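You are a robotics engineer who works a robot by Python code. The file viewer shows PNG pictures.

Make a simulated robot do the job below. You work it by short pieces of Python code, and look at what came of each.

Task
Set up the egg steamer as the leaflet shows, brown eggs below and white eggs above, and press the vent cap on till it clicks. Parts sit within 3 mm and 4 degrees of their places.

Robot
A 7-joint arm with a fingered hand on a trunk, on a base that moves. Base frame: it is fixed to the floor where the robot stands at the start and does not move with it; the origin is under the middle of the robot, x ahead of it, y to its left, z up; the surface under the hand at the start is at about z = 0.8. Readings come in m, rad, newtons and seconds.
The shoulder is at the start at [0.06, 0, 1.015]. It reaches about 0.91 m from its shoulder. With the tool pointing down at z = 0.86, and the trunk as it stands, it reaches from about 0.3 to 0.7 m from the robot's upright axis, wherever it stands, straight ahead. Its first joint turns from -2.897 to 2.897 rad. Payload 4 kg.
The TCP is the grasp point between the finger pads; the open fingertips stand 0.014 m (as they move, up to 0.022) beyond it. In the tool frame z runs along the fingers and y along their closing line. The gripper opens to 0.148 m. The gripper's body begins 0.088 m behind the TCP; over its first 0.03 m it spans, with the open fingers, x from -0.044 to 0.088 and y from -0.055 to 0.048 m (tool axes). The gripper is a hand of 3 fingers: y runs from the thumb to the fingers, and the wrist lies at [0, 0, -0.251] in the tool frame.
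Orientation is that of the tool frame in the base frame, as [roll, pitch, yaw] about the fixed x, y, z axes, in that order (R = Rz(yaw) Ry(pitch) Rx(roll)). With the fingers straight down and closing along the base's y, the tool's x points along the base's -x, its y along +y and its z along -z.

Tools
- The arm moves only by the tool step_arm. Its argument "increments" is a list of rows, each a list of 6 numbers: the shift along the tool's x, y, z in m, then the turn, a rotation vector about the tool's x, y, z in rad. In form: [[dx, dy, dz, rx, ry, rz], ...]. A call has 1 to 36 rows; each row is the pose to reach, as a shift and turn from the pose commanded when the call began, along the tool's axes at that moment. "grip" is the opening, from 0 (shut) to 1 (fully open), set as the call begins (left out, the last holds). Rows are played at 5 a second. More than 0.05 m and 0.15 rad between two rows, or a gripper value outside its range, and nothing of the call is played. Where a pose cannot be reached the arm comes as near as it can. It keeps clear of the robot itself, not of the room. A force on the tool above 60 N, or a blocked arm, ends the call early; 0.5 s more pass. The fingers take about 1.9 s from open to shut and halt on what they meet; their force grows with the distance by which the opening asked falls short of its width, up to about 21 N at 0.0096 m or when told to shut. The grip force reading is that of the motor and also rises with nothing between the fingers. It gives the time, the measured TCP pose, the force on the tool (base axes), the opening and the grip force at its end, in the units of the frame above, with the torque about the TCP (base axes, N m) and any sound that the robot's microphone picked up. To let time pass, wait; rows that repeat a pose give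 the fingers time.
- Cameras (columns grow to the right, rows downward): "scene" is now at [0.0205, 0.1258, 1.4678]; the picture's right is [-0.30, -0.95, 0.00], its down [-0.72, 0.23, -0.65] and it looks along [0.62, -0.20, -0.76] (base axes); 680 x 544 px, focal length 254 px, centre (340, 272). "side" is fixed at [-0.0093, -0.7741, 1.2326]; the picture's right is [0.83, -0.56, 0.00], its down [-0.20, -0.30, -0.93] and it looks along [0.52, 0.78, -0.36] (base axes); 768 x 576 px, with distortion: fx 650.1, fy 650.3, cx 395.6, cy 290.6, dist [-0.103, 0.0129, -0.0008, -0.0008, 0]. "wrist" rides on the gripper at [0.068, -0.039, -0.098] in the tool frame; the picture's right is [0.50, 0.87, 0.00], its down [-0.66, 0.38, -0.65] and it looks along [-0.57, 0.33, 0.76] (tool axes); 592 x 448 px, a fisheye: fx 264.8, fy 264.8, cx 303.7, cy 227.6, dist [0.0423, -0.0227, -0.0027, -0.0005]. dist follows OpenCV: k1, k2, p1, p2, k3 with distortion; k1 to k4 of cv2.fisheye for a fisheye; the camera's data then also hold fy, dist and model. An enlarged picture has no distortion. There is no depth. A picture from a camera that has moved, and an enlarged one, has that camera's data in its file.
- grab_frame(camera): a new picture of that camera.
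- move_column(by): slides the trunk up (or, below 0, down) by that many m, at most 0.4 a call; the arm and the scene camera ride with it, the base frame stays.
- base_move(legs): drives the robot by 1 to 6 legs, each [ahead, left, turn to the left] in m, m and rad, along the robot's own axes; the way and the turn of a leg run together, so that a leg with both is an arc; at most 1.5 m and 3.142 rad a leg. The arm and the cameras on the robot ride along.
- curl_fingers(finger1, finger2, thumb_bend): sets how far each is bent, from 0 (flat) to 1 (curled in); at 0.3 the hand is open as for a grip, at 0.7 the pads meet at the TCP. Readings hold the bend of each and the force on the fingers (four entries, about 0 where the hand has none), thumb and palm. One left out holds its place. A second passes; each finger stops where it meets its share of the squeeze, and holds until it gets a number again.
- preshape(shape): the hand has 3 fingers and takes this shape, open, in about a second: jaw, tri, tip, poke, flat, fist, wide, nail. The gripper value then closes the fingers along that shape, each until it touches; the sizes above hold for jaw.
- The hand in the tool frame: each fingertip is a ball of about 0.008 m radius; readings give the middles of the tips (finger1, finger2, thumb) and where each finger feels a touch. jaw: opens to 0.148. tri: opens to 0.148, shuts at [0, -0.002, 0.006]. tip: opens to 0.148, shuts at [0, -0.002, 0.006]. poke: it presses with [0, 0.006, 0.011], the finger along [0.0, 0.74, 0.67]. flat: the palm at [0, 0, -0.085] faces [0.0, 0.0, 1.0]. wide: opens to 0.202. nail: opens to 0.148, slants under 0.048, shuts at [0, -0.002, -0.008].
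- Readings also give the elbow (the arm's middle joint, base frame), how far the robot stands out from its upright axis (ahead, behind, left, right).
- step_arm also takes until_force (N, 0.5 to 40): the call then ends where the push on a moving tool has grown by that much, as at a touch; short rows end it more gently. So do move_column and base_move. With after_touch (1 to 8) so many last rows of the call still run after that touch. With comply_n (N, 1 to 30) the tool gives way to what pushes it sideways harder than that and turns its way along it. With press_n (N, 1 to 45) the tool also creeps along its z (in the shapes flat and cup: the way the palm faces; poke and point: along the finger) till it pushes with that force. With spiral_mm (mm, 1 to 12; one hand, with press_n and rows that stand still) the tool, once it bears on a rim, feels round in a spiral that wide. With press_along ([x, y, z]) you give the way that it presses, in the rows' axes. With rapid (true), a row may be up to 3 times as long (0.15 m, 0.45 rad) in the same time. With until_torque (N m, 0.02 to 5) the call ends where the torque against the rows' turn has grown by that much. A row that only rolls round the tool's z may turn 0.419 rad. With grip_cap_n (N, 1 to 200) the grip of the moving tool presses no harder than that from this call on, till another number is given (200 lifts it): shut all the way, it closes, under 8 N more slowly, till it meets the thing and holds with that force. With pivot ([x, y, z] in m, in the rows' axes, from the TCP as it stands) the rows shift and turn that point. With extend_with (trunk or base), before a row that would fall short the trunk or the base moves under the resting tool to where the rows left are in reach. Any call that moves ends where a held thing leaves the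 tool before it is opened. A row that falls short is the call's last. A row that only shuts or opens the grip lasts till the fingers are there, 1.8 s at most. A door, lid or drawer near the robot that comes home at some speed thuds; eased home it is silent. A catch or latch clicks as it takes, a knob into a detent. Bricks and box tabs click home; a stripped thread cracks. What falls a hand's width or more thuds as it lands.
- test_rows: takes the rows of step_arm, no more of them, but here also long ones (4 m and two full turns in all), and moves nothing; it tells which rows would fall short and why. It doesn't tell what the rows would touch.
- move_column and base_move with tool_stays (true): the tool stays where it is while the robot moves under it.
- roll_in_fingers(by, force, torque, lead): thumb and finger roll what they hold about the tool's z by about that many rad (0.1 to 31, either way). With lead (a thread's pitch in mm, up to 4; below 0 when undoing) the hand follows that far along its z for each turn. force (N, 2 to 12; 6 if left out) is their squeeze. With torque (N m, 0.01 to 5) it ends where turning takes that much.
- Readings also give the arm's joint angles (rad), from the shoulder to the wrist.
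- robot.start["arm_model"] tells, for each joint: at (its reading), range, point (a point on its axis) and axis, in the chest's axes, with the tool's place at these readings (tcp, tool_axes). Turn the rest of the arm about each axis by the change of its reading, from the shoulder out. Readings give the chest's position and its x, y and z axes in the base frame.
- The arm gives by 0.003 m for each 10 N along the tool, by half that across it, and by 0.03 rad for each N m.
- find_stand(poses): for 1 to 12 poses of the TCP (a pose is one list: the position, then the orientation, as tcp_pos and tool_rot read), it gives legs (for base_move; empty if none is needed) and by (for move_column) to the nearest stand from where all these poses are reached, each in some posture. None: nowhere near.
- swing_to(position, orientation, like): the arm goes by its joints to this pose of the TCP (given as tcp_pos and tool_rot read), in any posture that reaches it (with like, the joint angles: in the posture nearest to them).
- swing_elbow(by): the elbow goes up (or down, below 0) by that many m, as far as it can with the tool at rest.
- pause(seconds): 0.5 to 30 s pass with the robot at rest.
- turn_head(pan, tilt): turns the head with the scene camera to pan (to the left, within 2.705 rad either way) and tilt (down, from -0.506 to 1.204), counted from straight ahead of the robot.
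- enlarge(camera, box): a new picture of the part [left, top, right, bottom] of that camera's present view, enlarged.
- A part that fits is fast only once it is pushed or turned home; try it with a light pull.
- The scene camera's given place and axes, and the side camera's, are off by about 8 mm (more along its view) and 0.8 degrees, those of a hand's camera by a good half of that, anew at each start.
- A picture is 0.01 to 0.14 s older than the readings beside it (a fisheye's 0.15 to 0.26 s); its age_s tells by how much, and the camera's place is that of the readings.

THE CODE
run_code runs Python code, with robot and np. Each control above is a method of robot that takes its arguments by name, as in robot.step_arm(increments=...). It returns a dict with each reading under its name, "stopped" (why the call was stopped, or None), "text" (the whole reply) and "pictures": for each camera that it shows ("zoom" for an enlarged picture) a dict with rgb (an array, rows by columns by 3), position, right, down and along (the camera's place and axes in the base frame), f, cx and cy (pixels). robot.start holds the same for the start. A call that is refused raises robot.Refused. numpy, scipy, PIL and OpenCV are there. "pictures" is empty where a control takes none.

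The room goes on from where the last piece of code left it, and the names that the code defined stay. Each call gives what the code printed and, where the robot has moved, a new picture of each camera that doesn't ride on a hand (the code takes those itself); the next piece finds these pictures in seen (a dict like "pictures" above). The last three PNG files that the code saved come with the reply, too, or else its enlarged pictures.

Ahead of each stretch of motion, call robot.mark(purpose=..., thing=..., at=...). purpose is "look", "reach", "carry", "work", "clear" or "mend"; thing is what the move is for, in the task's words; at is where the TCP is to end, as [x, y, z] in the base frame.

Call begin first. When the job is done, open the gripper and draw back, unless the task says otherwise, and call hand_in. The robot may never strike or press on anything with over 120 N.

Request:
begin()

```text
The code runs in /workdir/runs/start0.
t: 0.0
tcp_pos: [0.422, 0.0598, 1.1002]
tool_rot: [3.141, 0.001, -3.141]
wrist_force: [0.6, 0.1, -0.7]
wrist_torque: [-0.01, 0.02, -0.02]
opening: 0.1481
grasp_force: 0.1
shape: jaw
bend: [0.3, 0.3, 0.3]
finger forces: [0.0, 0.0, 0.1, 0.0, 0.0, 0.0]
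fingertips: [[0.0718, 0.0414, 0.0059], [-0.0702, 0.0411, 0.0057], [0.0001, -0.0826, 0.0061]]
joint angles: [0.086, 0.017, 0.255, 1.667, -0.005, 1.459, -1.401]
elbow: [0.0999, 0.006, 1.3531]
trunk travel left (down, up): [-0.45, 0.14]
robot x, y, heading: [-0.0007, 0.0022, -0.001]
stands out: [0.505, 0.285, 0.318, 0.261]
chest position: [0.0006, -0.0001, 1.0152]
chest axes: [[1.0, 0.0, 0.0], [0.0, 1.0, -0.0001], [0.0, 0.0001, 1.0]]
head pan, tilt: [-0.305, 0.864]
at 0 s; pictures: scene, side
```

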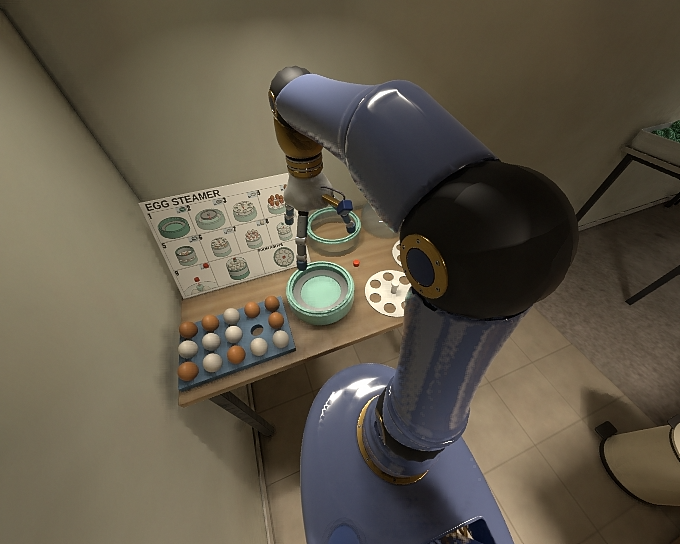

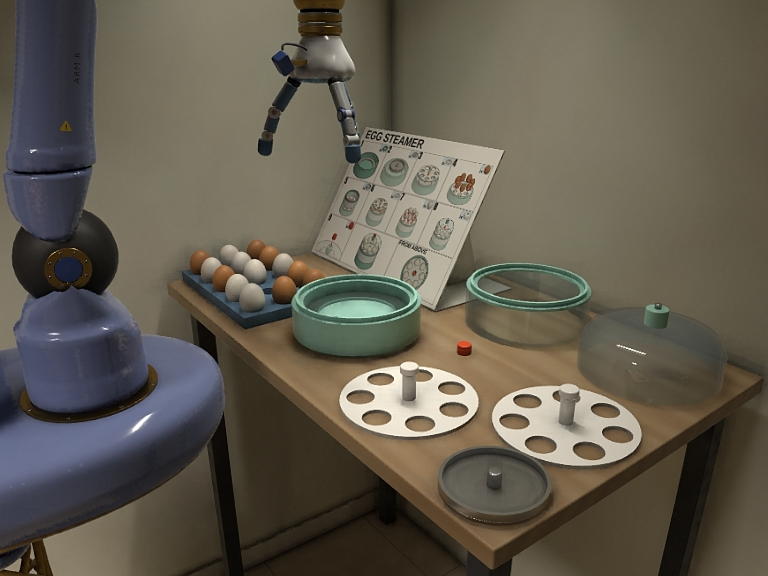

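```python
from PIL import Image
import pprint
def save(p,name,scale=1):
    im=Image.fromarray(p['rgb'].astype(np.uint8))
    if scale!=1: im=im.resize((int(im.width*scale),int(im.height*scale)),Image.LANCZOS)
    im.save(name)
pprint.pprint({k:v for k,v in robot.start.items() if k not in('pictures',)})
for k,p in robot.start['pictures'].items(): print(k,{a:b for a,b in p.items() if a!='rgb'})
r=robot.enlarge(camera='scene',box=[135,165,315,305]); save(r['pictures']['zoom'],'a.png')
print(r['pictures']['zoom']['rgb'].shape,{a:b for a,b in r['pictures']['zoom'].items() if a!='rgb'})
r=robot.enlarge(camera='side',box=[300,120,520,315]); save(r['pictures']['zoom'],'b.png')
r=robot.grab_frame(camera='wrist'); save(r['pictures']['wrist'],'c.png',2)
print({a:b for a,b in r['pictures']['wrist'].items() if a!='rgb'})
```

```text
{'arm_model': {'at': [0.08587,
                      0.01745,
                      0.25534,
                      1.66592,
                      -0.00454,
                      1.45875,
                      -1.40098],
               'axis': [[0.0, 0.0001, -1.0],
                        [0.0858, 0.9963, 0.0001],
                        [0.0174, -0.0016, 0.9998],
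                        [-0.1685, 0.9857, 0.0045],
                        [0.9794, 0.168, -0.1118],
                        [-0.169, 0.9856, 0.0],
                        [0.0001, 0.0, -1.0]],
               'point': [[0.06, -0.0001, -0.1617],
                         [0.06, -0.0001, 0.0002],
                         [0.0617, -0.0002, 0.1012],
                         [0.1018, 0.0055, 0.3361],
                         [0.2072, 0.0235, 0.3608],
                         [0.4226, 0.0604, 0.3363],
                         [0.4226, 0.0604, 0.2663]],
               'range': [[-2.86234, 2.86234],
                         [-1.46608, 2.05949],
                         [-2.56563, 2.56563],
                         [0.03491, 2.56563],
                         [-2.86234, 2.86234],
                         [-2.00713, 2.00713],
                         [-3.00197, 3.00197]],
               'slides': [False, False, False, False, False, False, False],
               'tcp': [0.4226, 0.0604, 0.0856],
               'tool_axes': [[-1.0, 0.0, -0.0001],
                             [0.0, 1.0, 0.0],
                             [0.0001, 0.0, -1.0]]},
 'bend': [0.3, 0.3, 0.3],
 'chest axes': [[1.0, 0.0, 0.0], [0.0, 1.0, -0.0001], [0.0, 0.0001, 1.0]],
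 'chest position': [0.0006, -0.0001, 1.0152],
 'elbow': [0.0999, 0.006, 1.3531],
 'finger forces': [0.0, 0.0, 0.1, 0.0, 0.0, 0.0],
 'fingertips': [[0.0718, 0.0414, 0.0059],
                [-0.0702, 0.0411, 0.0057],
                [0.0001, -0.0826, 0.0061]],
 'grasp_force': 0.1,
 'head pan, tilt': [-0.305, 0.864],
 'joint angles': [0.086, 0.017, 0.255, 1.667, -0.005, 1.459, -1.401],
 'opening': 0.1481,
 'robot x, y, heading': [-0.0007, 0.0022, -0.001],
 'shape': 'jaw',
 'stands out': [0.505, 0.285, 0.318, 0.261],
 'stopped': None,
 't': 0.0,
 'tcp_pos': [0.422, 0.0598, 1.1002],
 'text': 't: 0.0\n'
         'tcp_pos: [0.422, 0.0598, 1.1002]\n'
         'tool_rot: [3.141, 0.001, -3.141]\n'
         'wrist_force: [0.6, 0.1, -0.7]\n'
         'wrist_torque: [-0.01, 0.02, -0.02]\n'
         'opening: 0.1481\n'
         'grasp_force: 0.1\n'
         'shape: jaw\n'
         'bend: [0.3, 0.3, 0.3]\n'
         'finger forces: [0.0, 0.0, 0.1, 0.0, 0.0, 0.0]\n'
         'fingertips: [[0.0718, 0.0414, 0.0059], [-0.0702, 0.0411, 0.0057], '
         '[0.0001, -0.0826, 0.0061]]\n'
         'joint angles: [0.086, 0.017, 0.255, 1.667, -0.005, 1.459, -1.401]\n'
         'elbow: [0.0999, 0.006, 1.3531]\n'
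         'trunk travel left (down, up): [-0.45, 0.14]\n'
         'robot x, y, heading: [-0.0007, 0.0022, -0.001]\n'
         'stands out: [0.505, 0.285, 0.318, 0.261]\n'
         'chest position: [0.0006, -0.0001, 1.0152]\n'
         'chest axes: [[1.0, 0.0, 0.0], [0.0, 1.0, -0.0001], [0.0, 0.0001, '
         '1.0]]\n'
         'head pan, tilt: [-0.305, 0.864]',
 'tool_rot': [3.141, 0.001, -3.141],
 'trunk travel left (down, up)': [-0.45, 0.14],
 'wrist_force': [0.6, 0.1, -0.7],
 'wrist_torque': [-0.01, 0.02, -0.02]}
scene {'position': array([0.0205, 0.1258, 1.4678]), 'right': array([-3.002e-01, -9.539e-01,  1.000e-04]), 'down': array([-0.7249,  0.2281, -0.65  ]), 'along': array([ 0.62  , -0.1952, -0.7599]), 'f': 254.1, 'cx': 340.0, 'cy': 272.0, 'age_s': 0.022}
wrist {'position': array([0.3561, 0.0208, 1.1991]), 'right': array([-4.995e-01,  8.663e-01, -3.000e-04]), 'down': array([0.6558, 0.3784, 0.6533]), 'along': array([ 0.5661,  0.3261, -0.7571]), 'f': 264.8, 'cx': 303.7, 'cy': 227.6, 'fy': 264.8, 'dist': array([ 0.0423, -0.0227, -0.0027, -0.0005]), 'model': 'fisheye', 'age_s': 0.189}
side {'position': array([-0.0093, -0.7741,  1.2326]), 'right': array([ 0.8314, -0.5557,  0.    ]), 'down': array([-0.201 , -0.3007, -0.9323]), 'along': array([ 0.5181,  0.7751, -0.3617]), 'f': 650.1, 'cx': 395.6, 'cy': 290.6, 'fy': 650.3, 'dist': array([-0.103 ,  0.0129, -0.0008, -0.0008,  0.    ]), 'model': 'radial', 'age_s': 0.098}
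(544, 680, 3) {'position': array([0.0205, 0.1258, 1.4678]), 'right': array([-3.002e-01, -9.539e-01,  1.000e-04]), 'down': array([-0.7249,  0.2281, -0.65  ]), 'along': array([ 0.62  , -0.1952, -0.7599]), 'f': 960.0, 'cx': 774.4, 'cy': 411.8, 'age_s': 0.022}
{'position': array([0.3561, 0.0208, 1.1991]), 'right': array([-4.995e-01,  8.663e-01, -3.000e-04]), 'down': array([0.6558, 0.3784, 0.6533]), 'along': array([ 0.5661,  0.3261, -0.7571]), 'f': 264.8, 'cx': 303.7, 'cy': 227.6, 'fy': 264.8, 'dist': array([ 0.0423, -0.0227, -0.0027, -0.0005]), 'model': 'fisheye', 'age_s': 0.189}
at 0 s; pictures: a.png, b.png, c.png
```

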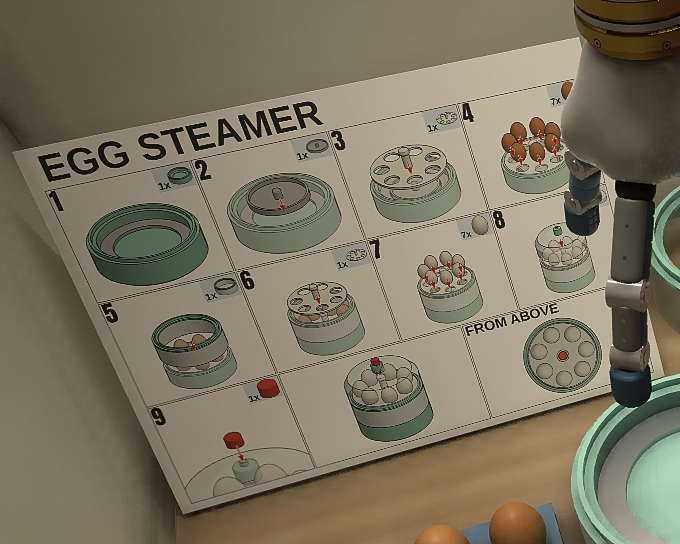

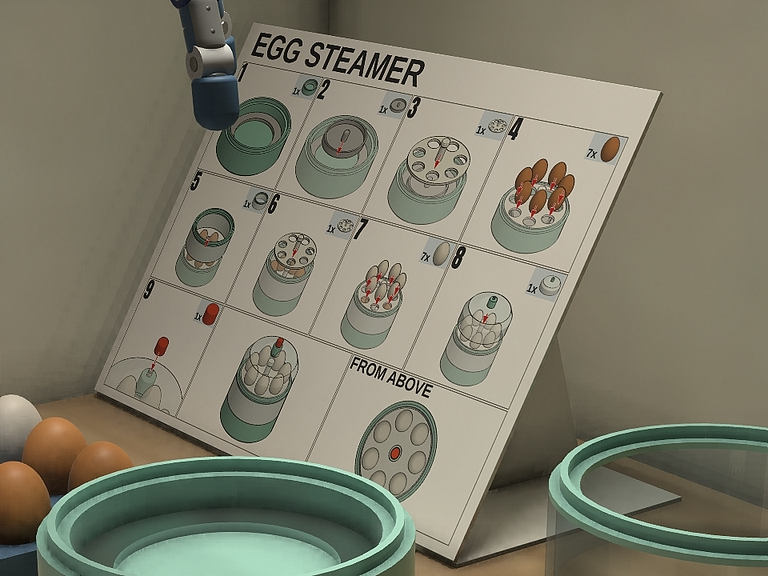

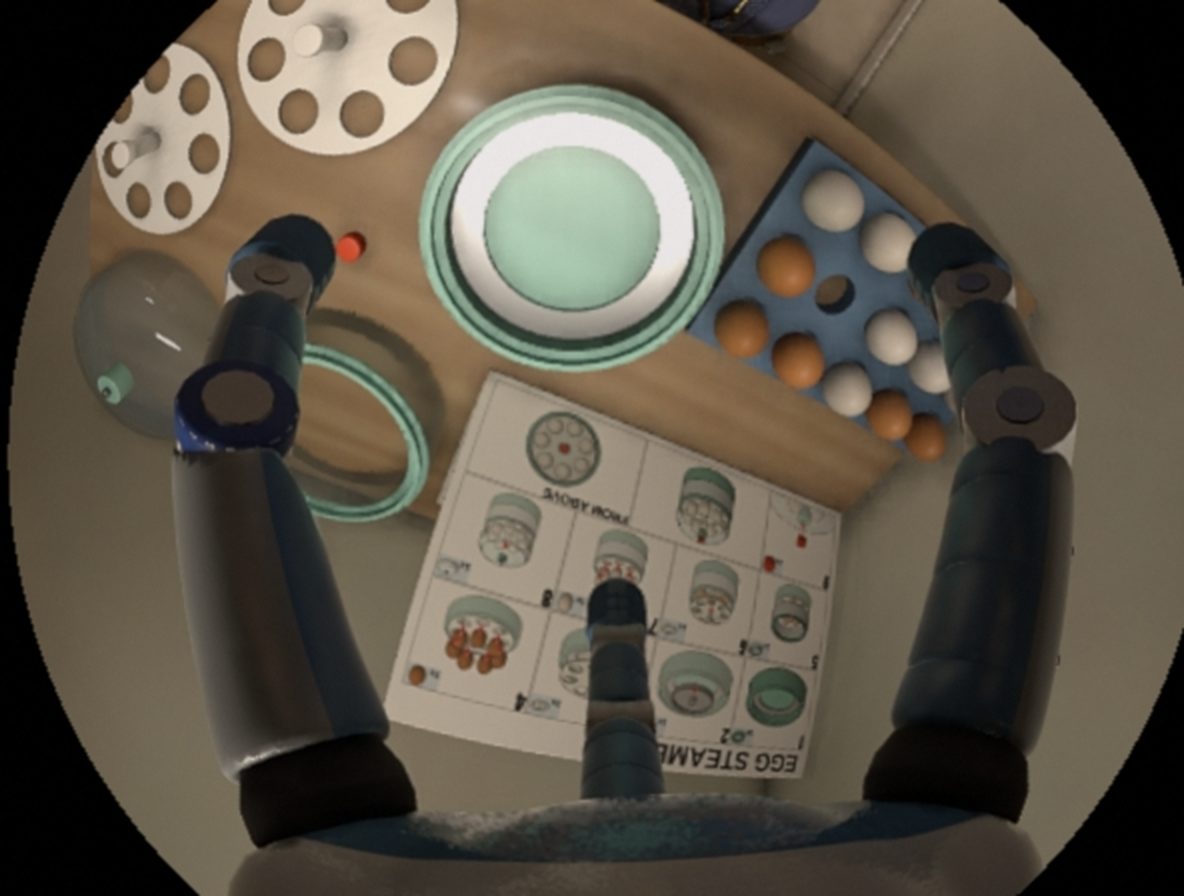

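```python
def zoom(cam,box,name=None):
    r=robot.enlarge(camera=cam,box=box); p=r['pictures']['zoom']
    if name: save(p,name)
    return p
zoom('scene',[145,195,235,267],'a.png')
zoom('scene',[205,185,295,257],'b.png')
zoom('scene',[170,235,260,307],'c.png')
```

```text
at 0 s; pictures: a.png, b.png, c.png
```

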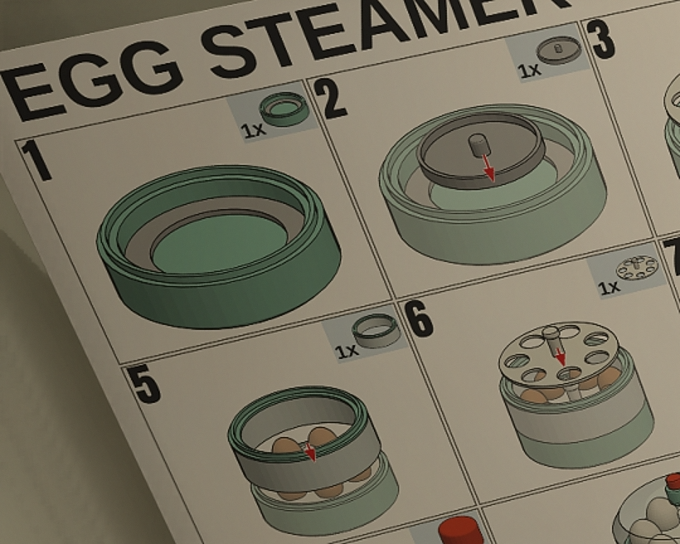

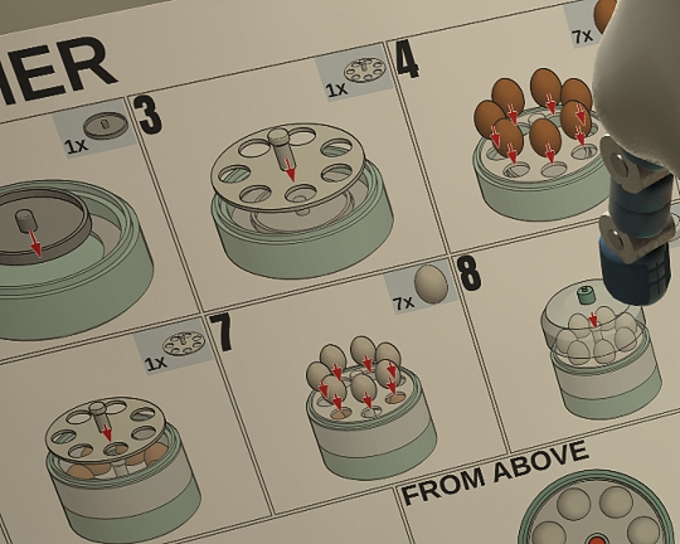

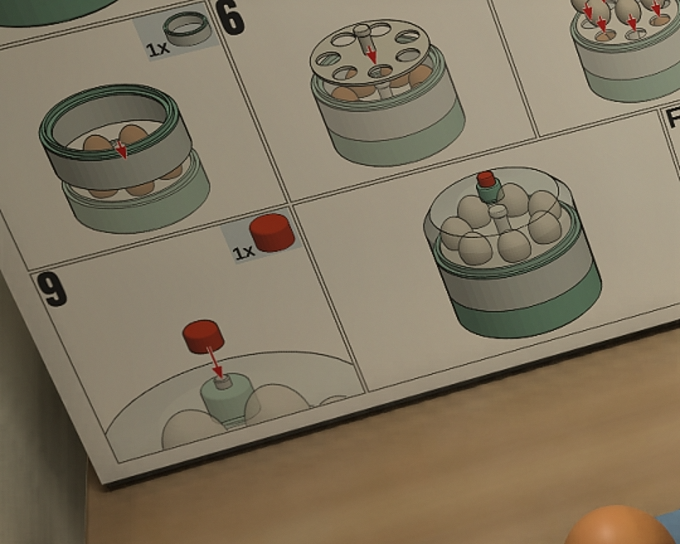

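```python
Z={}
Z['s_base']=zoom('side',[280,255,440,375],'a.png')
Z['s_ring']=zoom('side',[450,245,610,365],'b.png')
Z['s_dome']=zoom('side',[570,290,740,417],'c.png')
```

```text
at 0 s; pictures: a.png, b.png, c.png
```

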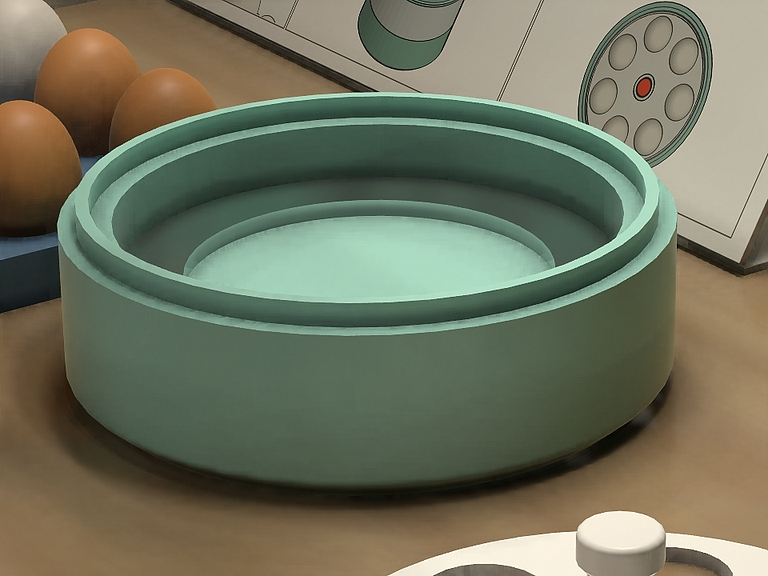

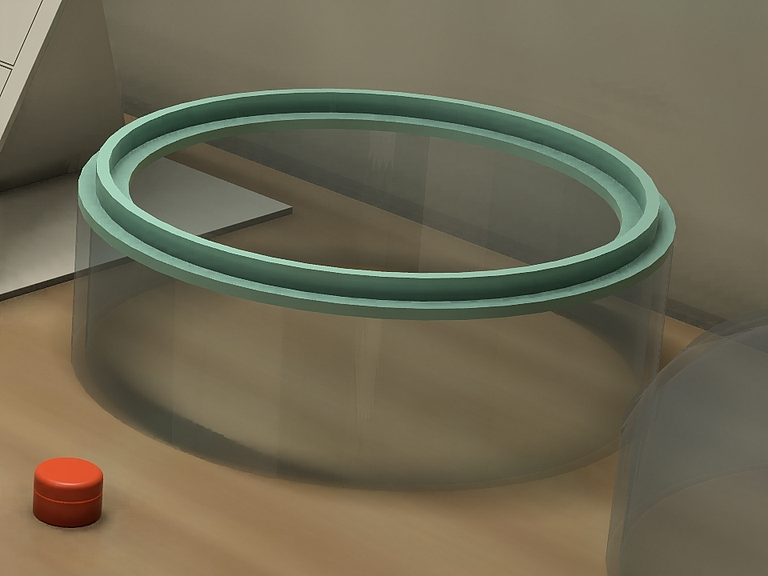

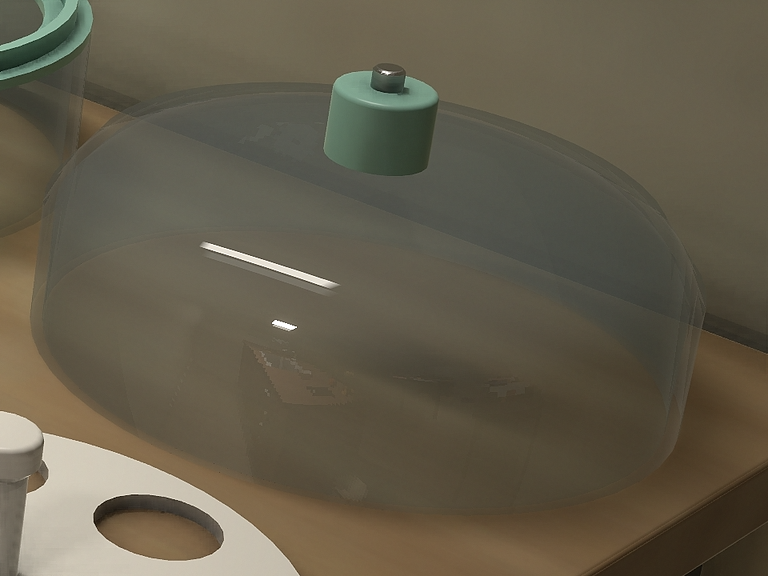

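```python
Z['s_r1']=zoom('side',[330,335,490,455],'a.png')
Z['s_r2']=zoom('side',[485,365,650,489],'b.png')
Z['s_tray']=zoom('side',[425,430,565,535],'c.png')
```

```text
at 0 s; pictures: a.png, b.png, c.png
```

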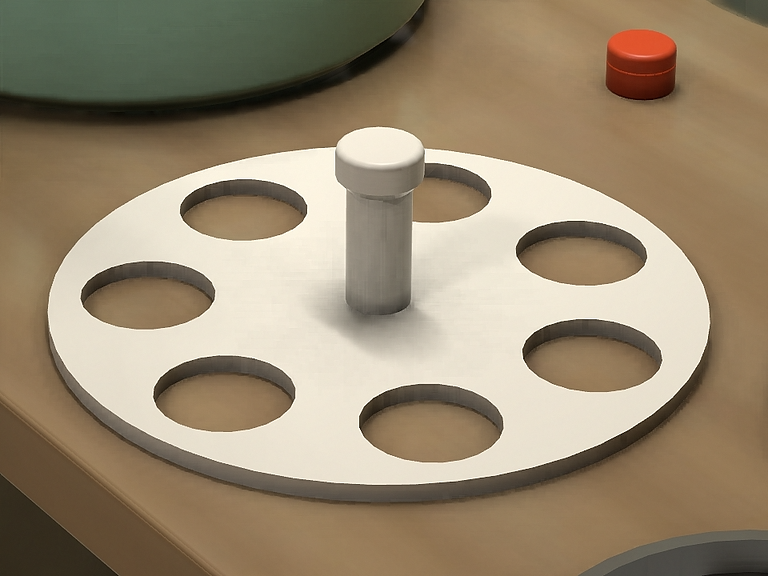

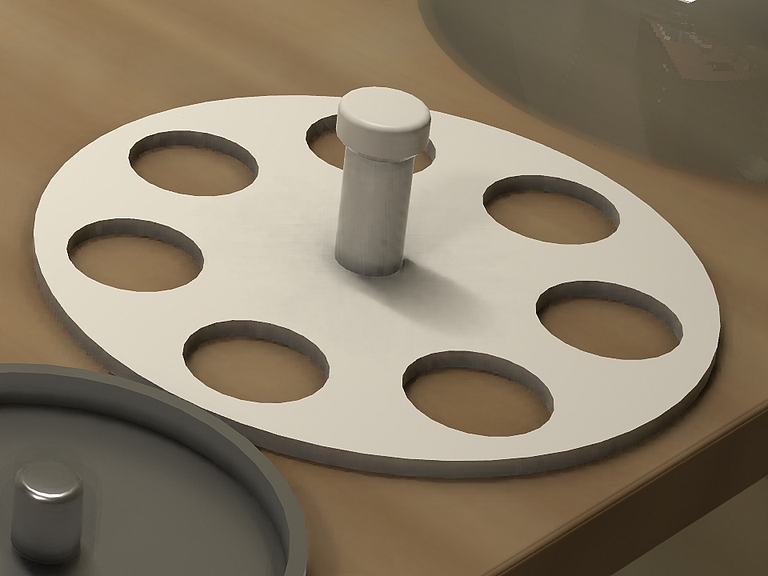

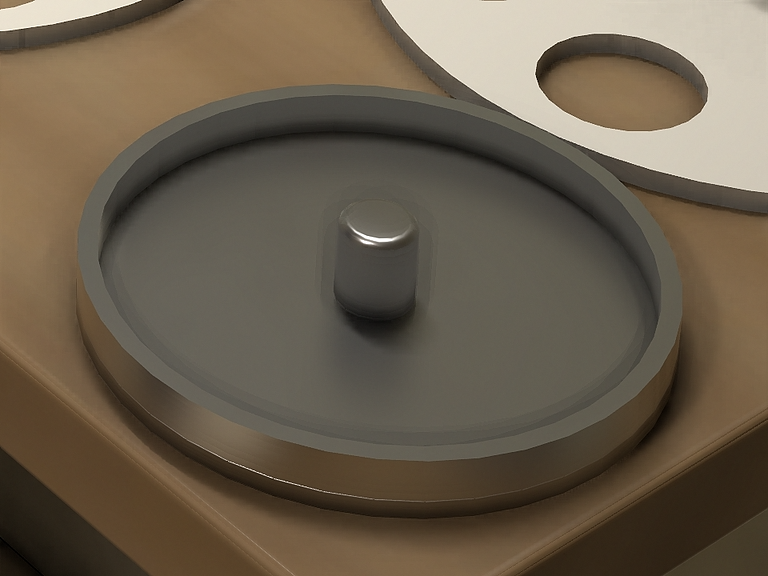

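```python
Z['h_eggs']=zoom('scene',[170,290,305,398],'a.png')
Z['h_base']=zoom('scene',[272,245,382,333],'b.png')
Z['s_eggs']=zoom('side',[170,220,335,344],'c.png')
```

```text
at 0 s; pictures: a.png, b.png, c.png
```

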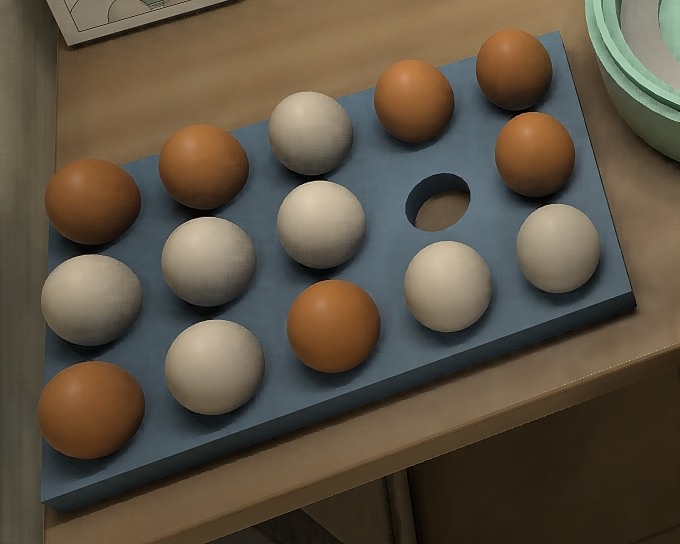

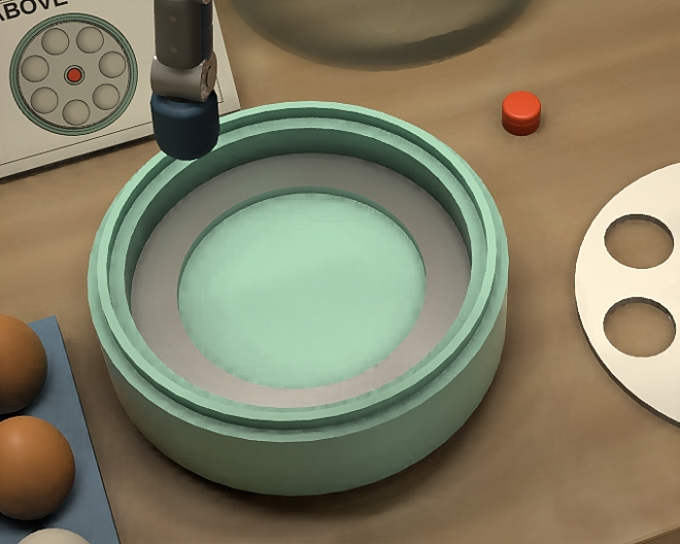

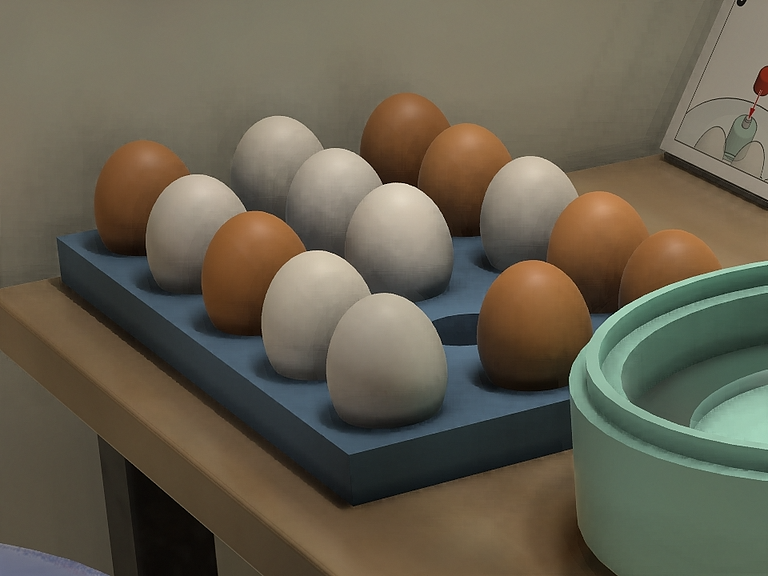

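```python
Z['h_ring']=zoom('scene',[295,190,405,278],'a.png')
Z['h_r1']=zoom('scene',[335,245,435,325],'b.png')
Z['w_base']=zoom('wrist',[180,30,400,196],'c.png')
print({a:b for a,b in Z['w_base'].items() if a!='rgb'})
```

```text
{'position': array([0.3561, 0.0208, 1.1991]), 'right': array([-4.995e-01,  8.663e-01, -3.000e-04]), 'down': array([0.6558, 0.3784, 0.6533]), 'along': array([ 0.5661,  0.3261, -0.7571]), 'f': 544.0, 'cx': 338.5, 'cy': 598.9, 'age_s': 0.189}
at 0 s; pictures: a.png, b.png, c.png
```

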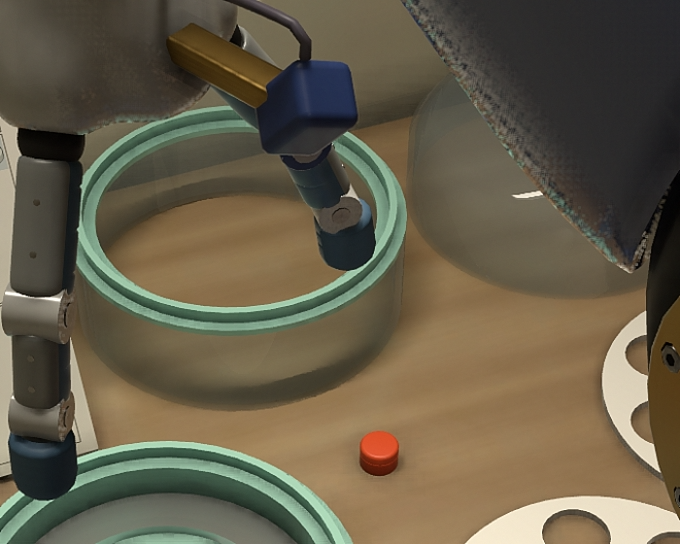

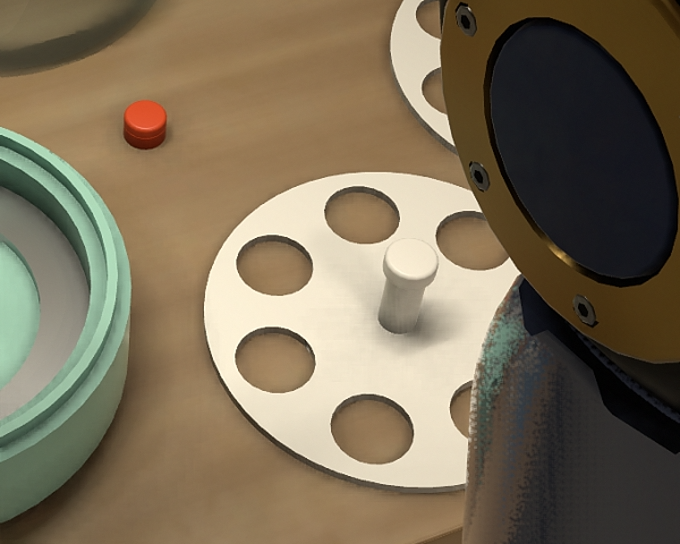

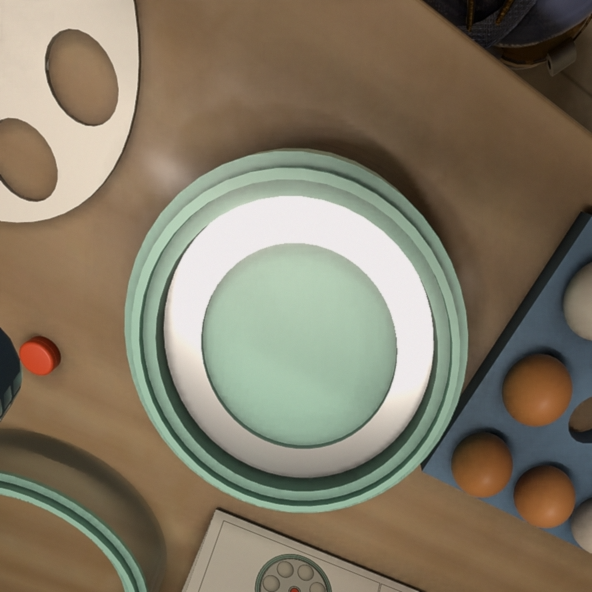

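```python
import cv2
from scipy.spatial.transform import Rotation as Rot
from scipy.optimize import least_squares
from scipy import ndimage as ndi
def axes(p): 
    M=np.array([p['right'],p['down'],p['along']],float)
    U,S,Vt=np.linalg.svd(M); return U@Vt
def ray(p,u,v):
    fy=p.get('fy',p['f'])
    x=(u-p['cx'])/p['f']; y=(v-p['cy'])/fy
    m=p.get('model')
    if m=='fisheye':
        td=np.hypot(x,y); k=p['dist']; t=td
        for i in range(20): t=td/(1+k[0]*t**2+k[1]*t**4+k[2]*t**6+k[3]*t**8)
        d=np.array([np.sin(t)*x/max(td,1e-9),np.sin(t)*y/max(td,1e-9),np.cos(t)])
    elif m=='radial':
        q=cv2.undistortPoints(np.array([[[x,y]]],float),np.eye(3),np.array(p['dist']))[0,0]; d=np.array([q[0],q[1],1])
    else: d=np.array([x,y,1.])
    d=axes(p).T@d
    return np.array(p['position'],float),d/np.linalg.norm(d)
def proj(p,X):
    X=np.atleast_2d(X); c=(X-p['position'])@axes(p).T
    fy=p.get('fy',p['f']); m=p.get('model')
    if m=='fisheye':
        r=np.hypot(c[:,0],c[:,1]); t=np.arctan2(r,c[:,2]); k=p['dist']
        td=t*(1+k[0]*t**2+k[1]*t**4+k[2]*t**6+k[3]*t**8)
        x=td*c[:,0]/np.maximum(r,1e-9); y=td*c[:,1]/np.maximum(r,1e-9)
    else:
        x=c[:,0]/c[:,2]; y=c[:,1]/c[:,2]
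        if m=='radial':
            k=p['dist']; r2=x*x+y*y; s=1+k[0]*r2+k[1]*r2**2+k[4]*r2**3
            x,y=x*s+2*k[2]*x*y+k[3]*(r2+2*x*x), y*s+k[2]*(r2+2*y*y)+2*k[3]*x*y
    return np.stack([p['f']*x+p['cx'],fy*y+p['cy']],1)
def onz(p,u,v,z):
    o,d=ray(p,u,v); return o+d*(z-o[2])/d[2]
def tri(obs):
    A=np.zeros((3,3));b=np.zeros(3);R=[]
    for p,u,v in obs:
        o,d=ray(p,u,v);M=np.eye(3)-np.outer(d,d);A+=M;b+=M@o;R.append((o,M))
    X=np.linalg.solve(A,b); return X,[round(float(np.linalg.norm(M@(X-o)))*1000,1) for o,M in R]
np.set_printoptions(precision=4,suppress=True,linewidth=150)
print('cap',tri([(Z['s_r1'],642,46),(Z['h_r1'],145,116),(Z['w_base'],37,356)]))
print('cap',tri([(Z['s_r1'],642,46),(Z['h_r1'],145,116)]))
print('r1knob',tri([(Z['s_r1'],380,146),(Z['h_r1'],411,259)]))
print('r1base',tri([(Z['s_r1'],379,298),(Z['h_r1'],399,315)]))
print('traycorner top',tri([(Z['s_eggs'],350,454),(Z['h_eggs'],634,291)]))
print('traycorner bot',tri([(Z['s_eggs'],352,505),(Z['h_eggs'],636,307)]))
for k,(u,v) in dict(s_r2=(371,262),s_tray=(376,300)).items(): print(k,onz(Z[k],u,v,.803))
print(onz(Z['s_dome'],365,370,.8),onz(Z['s_ring'],365,385,.8),onz(Z['s_base'],368,380,.8))
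for k in Z: print(k,Z[k]['f'],Z[k]['cx'],Z[k]['cy'],Z[k]['along'])
```

```text
cap (array([ 0.5663, -0.1039,  0.8116]), [6.3, 13.1, 7.5])
cap (array([ 0.5686, -0.1066,  0.8135]), [9.5, 9.5])
r1knob (array([ 0.4184, -0.1773,  0.8522]), [8.8, 8.8])
r1base (array([ 0.4181, -0.1795,  0.8076]), [9.9, 9.9])
traycorner top (array([0.3241, 0.1527, 0.818 ]), [6.4, 6.4])
traycorner bot (array([0.324 , 0.1543, 0.798 ]), [6.7, 6.7])
s_r2 [ 0.5326 -0.3348  0.803 ]
s_tray [ 0.3804 -0.3756  0.803 ]
[ 0.7313 -0.3156  0.8   ] [ 0.6998 -0.0963  0.8   ] [0.4538 0.0292 0.8   ]
s_base 3108.1 555.1 170.5 [ 0.5181  0.7751 -0.3617]
s_ring 3064.2 -256.7 218.6 [ 0.5181  0.7751 -0.3617]
s_dome 2755.8 -745.6 11.2 [ 0.5181  0.7751 -0.3617]
s_r1 3081.5 314.7 -210.7 [ 0.5181  0.7751 -0.3617]
s_r2 2895.8 -398.7 -332.8 [ 0.5181  0.7751 -0.3617]
s_tray 3401.0 -147.2 -733.1 [ 0.5181  0.7751 -0.3617]
h_eggs 1280.0 856.3 -90.7 [ 0.62   -0.1952 -0.7599]
h_base 1570.9 420.4 166.9 [ 0.62   -0.1952 -0.7599]
s_eggs 2973.8 1045.3 327.3 [ 0.5181  0.7751 -0.3617]
h_ring 1570.9 278.2 506.9 [ 0.62   -0.1952 -0.7599]
h_r1 1728.0 34.0 183.6 [ 0.62   -0.1952 -0.7599]
w_base 544.0 338.5 598.9 [ 0.5661  0.3261 -0.7571]
at 0 s; pictures: none, as the robot has not moved
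```

```python
Z['s_hand']=zoom('side',[215,0,435,165],'a.png')
Z['h_hand']=zoom('scene',[265,175,390,275],'b.png')
Z['w_left']=zoom('wrist',[40,0,240,200],'c.png')
Z['w_eggs']=zoom('wrist',[330,55,520,245])
S0=robot.start
Z['w0']=robot.grab_frame(camera='wrist')['pictures']['wrist']
R0=Rot.from_euler('xyz',S0['tool_rot']).as_matrix()
tips=np.array(S0['tcp_pos'])+np.array(S0['fingertips'])@R0.T
print(tips)
for k in ['s_hand','h_hand','w0']: print(k,proj(Z[k],tips))
print({a:b for a,b in Z['w_left'].items() if a!='rgb'},Z['w_left']['rgb'].shape)
print({a:b for a,b in Z['w_eggs'].items() if a!='rgb'},Z['w_eggs']['rgb'].shape)
```

```text
[[ 0.3502  0.1012  1.0943]
 [ 0.4922  0.1009  1.0946]
 [ 0.422  -0.0228  1.0941]]
s_hand [[181.4911 506.7467]
 [474.0118 479.8336]
 [476.8185 531.4868]]
h_hand [[196.3204 522.668 ]
 [127.3669 277.8257]
 [460.1283 326.0617]]
w0 [[463.4981 135.2283]
 [305.8176 300.4495]
 [147.7858 135.0242]]
{'position': array([0.3561, 0.0208, 1.1991]), 'right': array([-0.4995,  0.8663, -0.0003]), 'down': array([0.6558, 0.3784, 0.6533]), 'along': array([ 0.5661,  0.3261, -0.7571]), 'f': 290.5, 'cx': 622.7, 'cy': 622.7, 'age_s': 0.189} (592, 592, 3)
{'position': array([0.3561, 0.0208, 1.1991]), 'right': array([-0.4995,  0.8663, -0.0003]), 'down': array([0.6558, 0.3784, 0.6533]), 'along': array([ 0.5661,  0.3261, -0.7571]), 'f': 493.6, 'cx': -49.3, 'cy': 531.0, 'age_s': 0.189} (592, 592, 3)
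at 0 s; pictures: a.png, b.png, c.png
```

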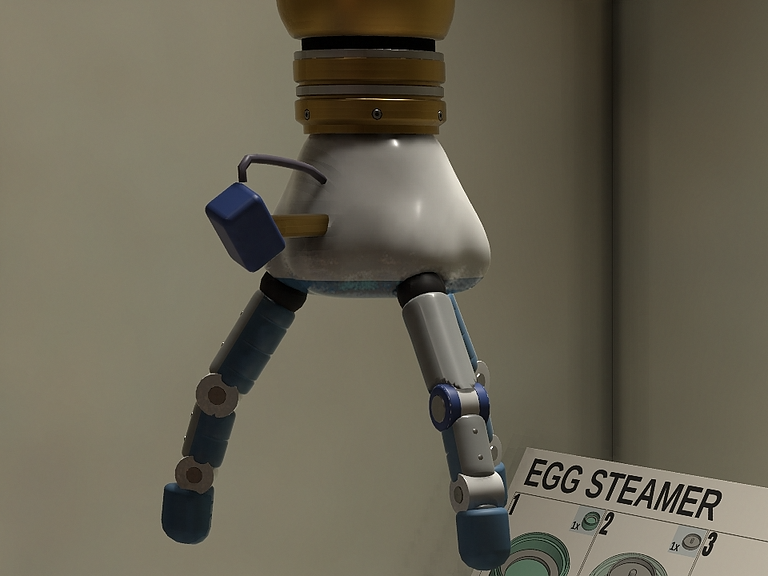

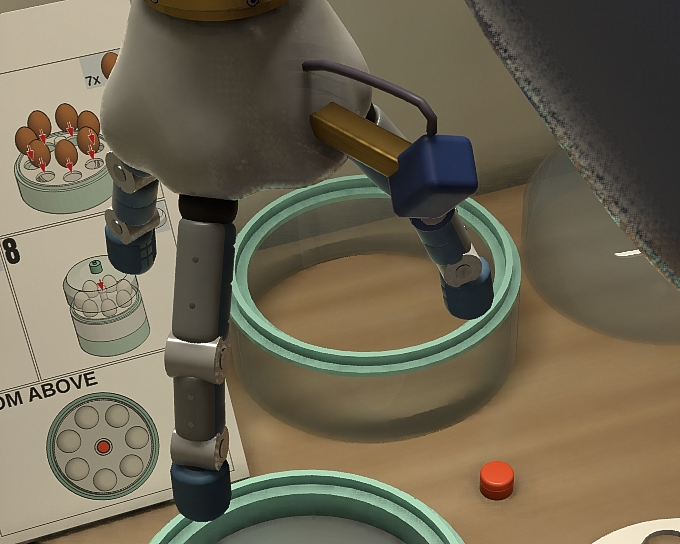

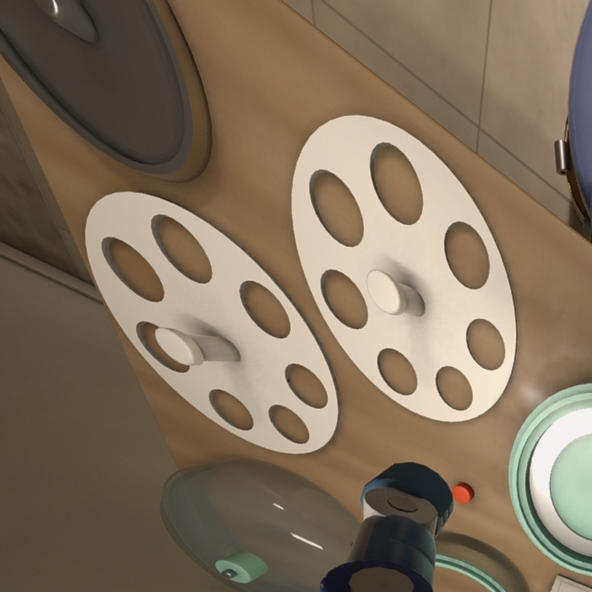

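```python
def fitc(p,pts,z):
    P=np.array([onz(p,u,v,z)[:2] for u,v in pts])
    A=np.c_[2*P,np.ones(len(P))]; s=np.linalg.lstsq(A,(P**2).sum(1),rcond=None)[0]
    c=s[:2]; r=np.sqrt(s[2]+c@c); return c,round(r,4),np.round((np.linalg.norm(P-c,axis=1)-r)*1000,1)
print('base lip s',fitc(Z['s_base'],[(75,208),(380,92),(660,196),(370,303),(150,275),(600,262)],.862))
print('base lip h',fitc(Z['h_base'],[(97,275),(310,101),(501,255),(310,421),(160,382),(440,370)],.862))
print('base lip w',fitc(Z['w_base'],[(131,335),(300,167),(463,345),(300,512)],.862))
print('r1 s',fitc(Z['s_r1'],[(48,312),(709,312),(380,484),(270,154),(490,156)],.805))
print('r1 h',fitc(Z['h_r1'],[(204,308),(375,172),(430,488),(260,420)],.805))
print('r1 w',fitc(Z['w_left'],[(292,195),(357,115),(516,335),(452,421)],.805))
print('r2 s',fitc(Z['s_r2'],[(34,238),(720,325),(460,461),(280,95)],.805))
print('r2 w',fitc(Z['w_left'],[(85,233),(123,192),(338,405),(303,453)],.805))
for u,v in [(244,209),(148,295),(224,393),(431,423),(592,355),(581,253)]: print(onz(Z['s_r1'],u,v,.805))
for u,v in [(193,163),(135,255),(256,362),(478,393),(609,320),(551,209)]: print(onz(Z['s_r2'],u,v,.805))
print('hole',fitc(Z['s_r1'],[(359,423),(503,423),(430,384),(431,462)],.805))
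print('tray',fitc(Z['s_tray'],[(78,258),(350,84),(683,300),(420,460)],.815))
print('ring s',fitc(Z['s_ring'],[(96,177),(320,89),(660,205),(420,279)],.885))
print('ring h',fitc(Z['h_hand'],[(236,275),(360,175),(516,270),(380,368)],.885))
```

```text
base lip s (array([0.4622, 0.0394]), np.float64(0.0941), array([ 0.7, -0.6,  0. , -2.1,  0.5,  1.4]))
base lip h (array([0.4829, 0.0416]), np.float64(0.0976), array([ 0.2, -0.1,  0.1,  0.1, -0.3, -0.1]))
base lip w (array([0.4643, 0.0553]), np.float64(0.0977), array([ 0.3, -0.4,  0.3, -0.2]))
r1 s (array([ 0.407, -0.182]), np.float64(0.088), array([ 0.6,  0.4, -0.5, -0.4, -0.1]))
r1 h (array([ 0.4295, -0.1843]), np.float64(0.0916), array([ 0.6, -0.2,  0.4, -0.8]))
r1 w (array([ 0.4093, -0.169 ]), np.float64(0.0904), array([ 0.1, -0.1,  0.1, -0. ]))
r2 s (array([ 0.5307, -0.3353]), np.float64(0.0881), array([ 0.4,  0.4, -0.5, -0.4]))
r2 w (array([ 0.5359, -0.325 ]), np.float64(0.0906), array([ 0.3, -0.3,  0.2, -0.2]))
[ 0.4034 -0.1206  0.805 ]
[ 0.3563 -0.1462  0.805 ]
[ 0.3475 -0.1987  0.805 ]
[ 0.3833 -0.2392  0.805 ]
[ 0.4369 -0.2365  0.805 ]
[ 0.4674 -0.1933  0.805 ]
[ 0.5268 -0.2737  0.805 ]
[ 0.4801 -0.2994  0.805 ]
[ 0.4712 -0.3524  0.805 ]
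[ 0.5074 -0.3924  0.805 ]
[ 0.5605 -0.3898  0.805 ]
[ 0.5914 -0.3461  0.805 ]
hole (array([ 0.3835, -0.2389]), np.float64(0.0179), array([ 0.2,  0.2, -0.2, -0.2]))
tray (array([ 0.3783, -0.377 ]), np.float64(0.0576), array([ 0.3, -0.3,  0.4, -0.4]))
ring s (array([ 0.6798, -0.1114]), np.float64(0.089), array([ 1. , -0.9,  1. , -1.2]))
ring h (array([ 0.7218, -0.0726]), np.float64(0.0966), array([-4.2,  3.5, -3.8,  4.1]))
at 0 s; pictures: none, as the robot has not moved
```

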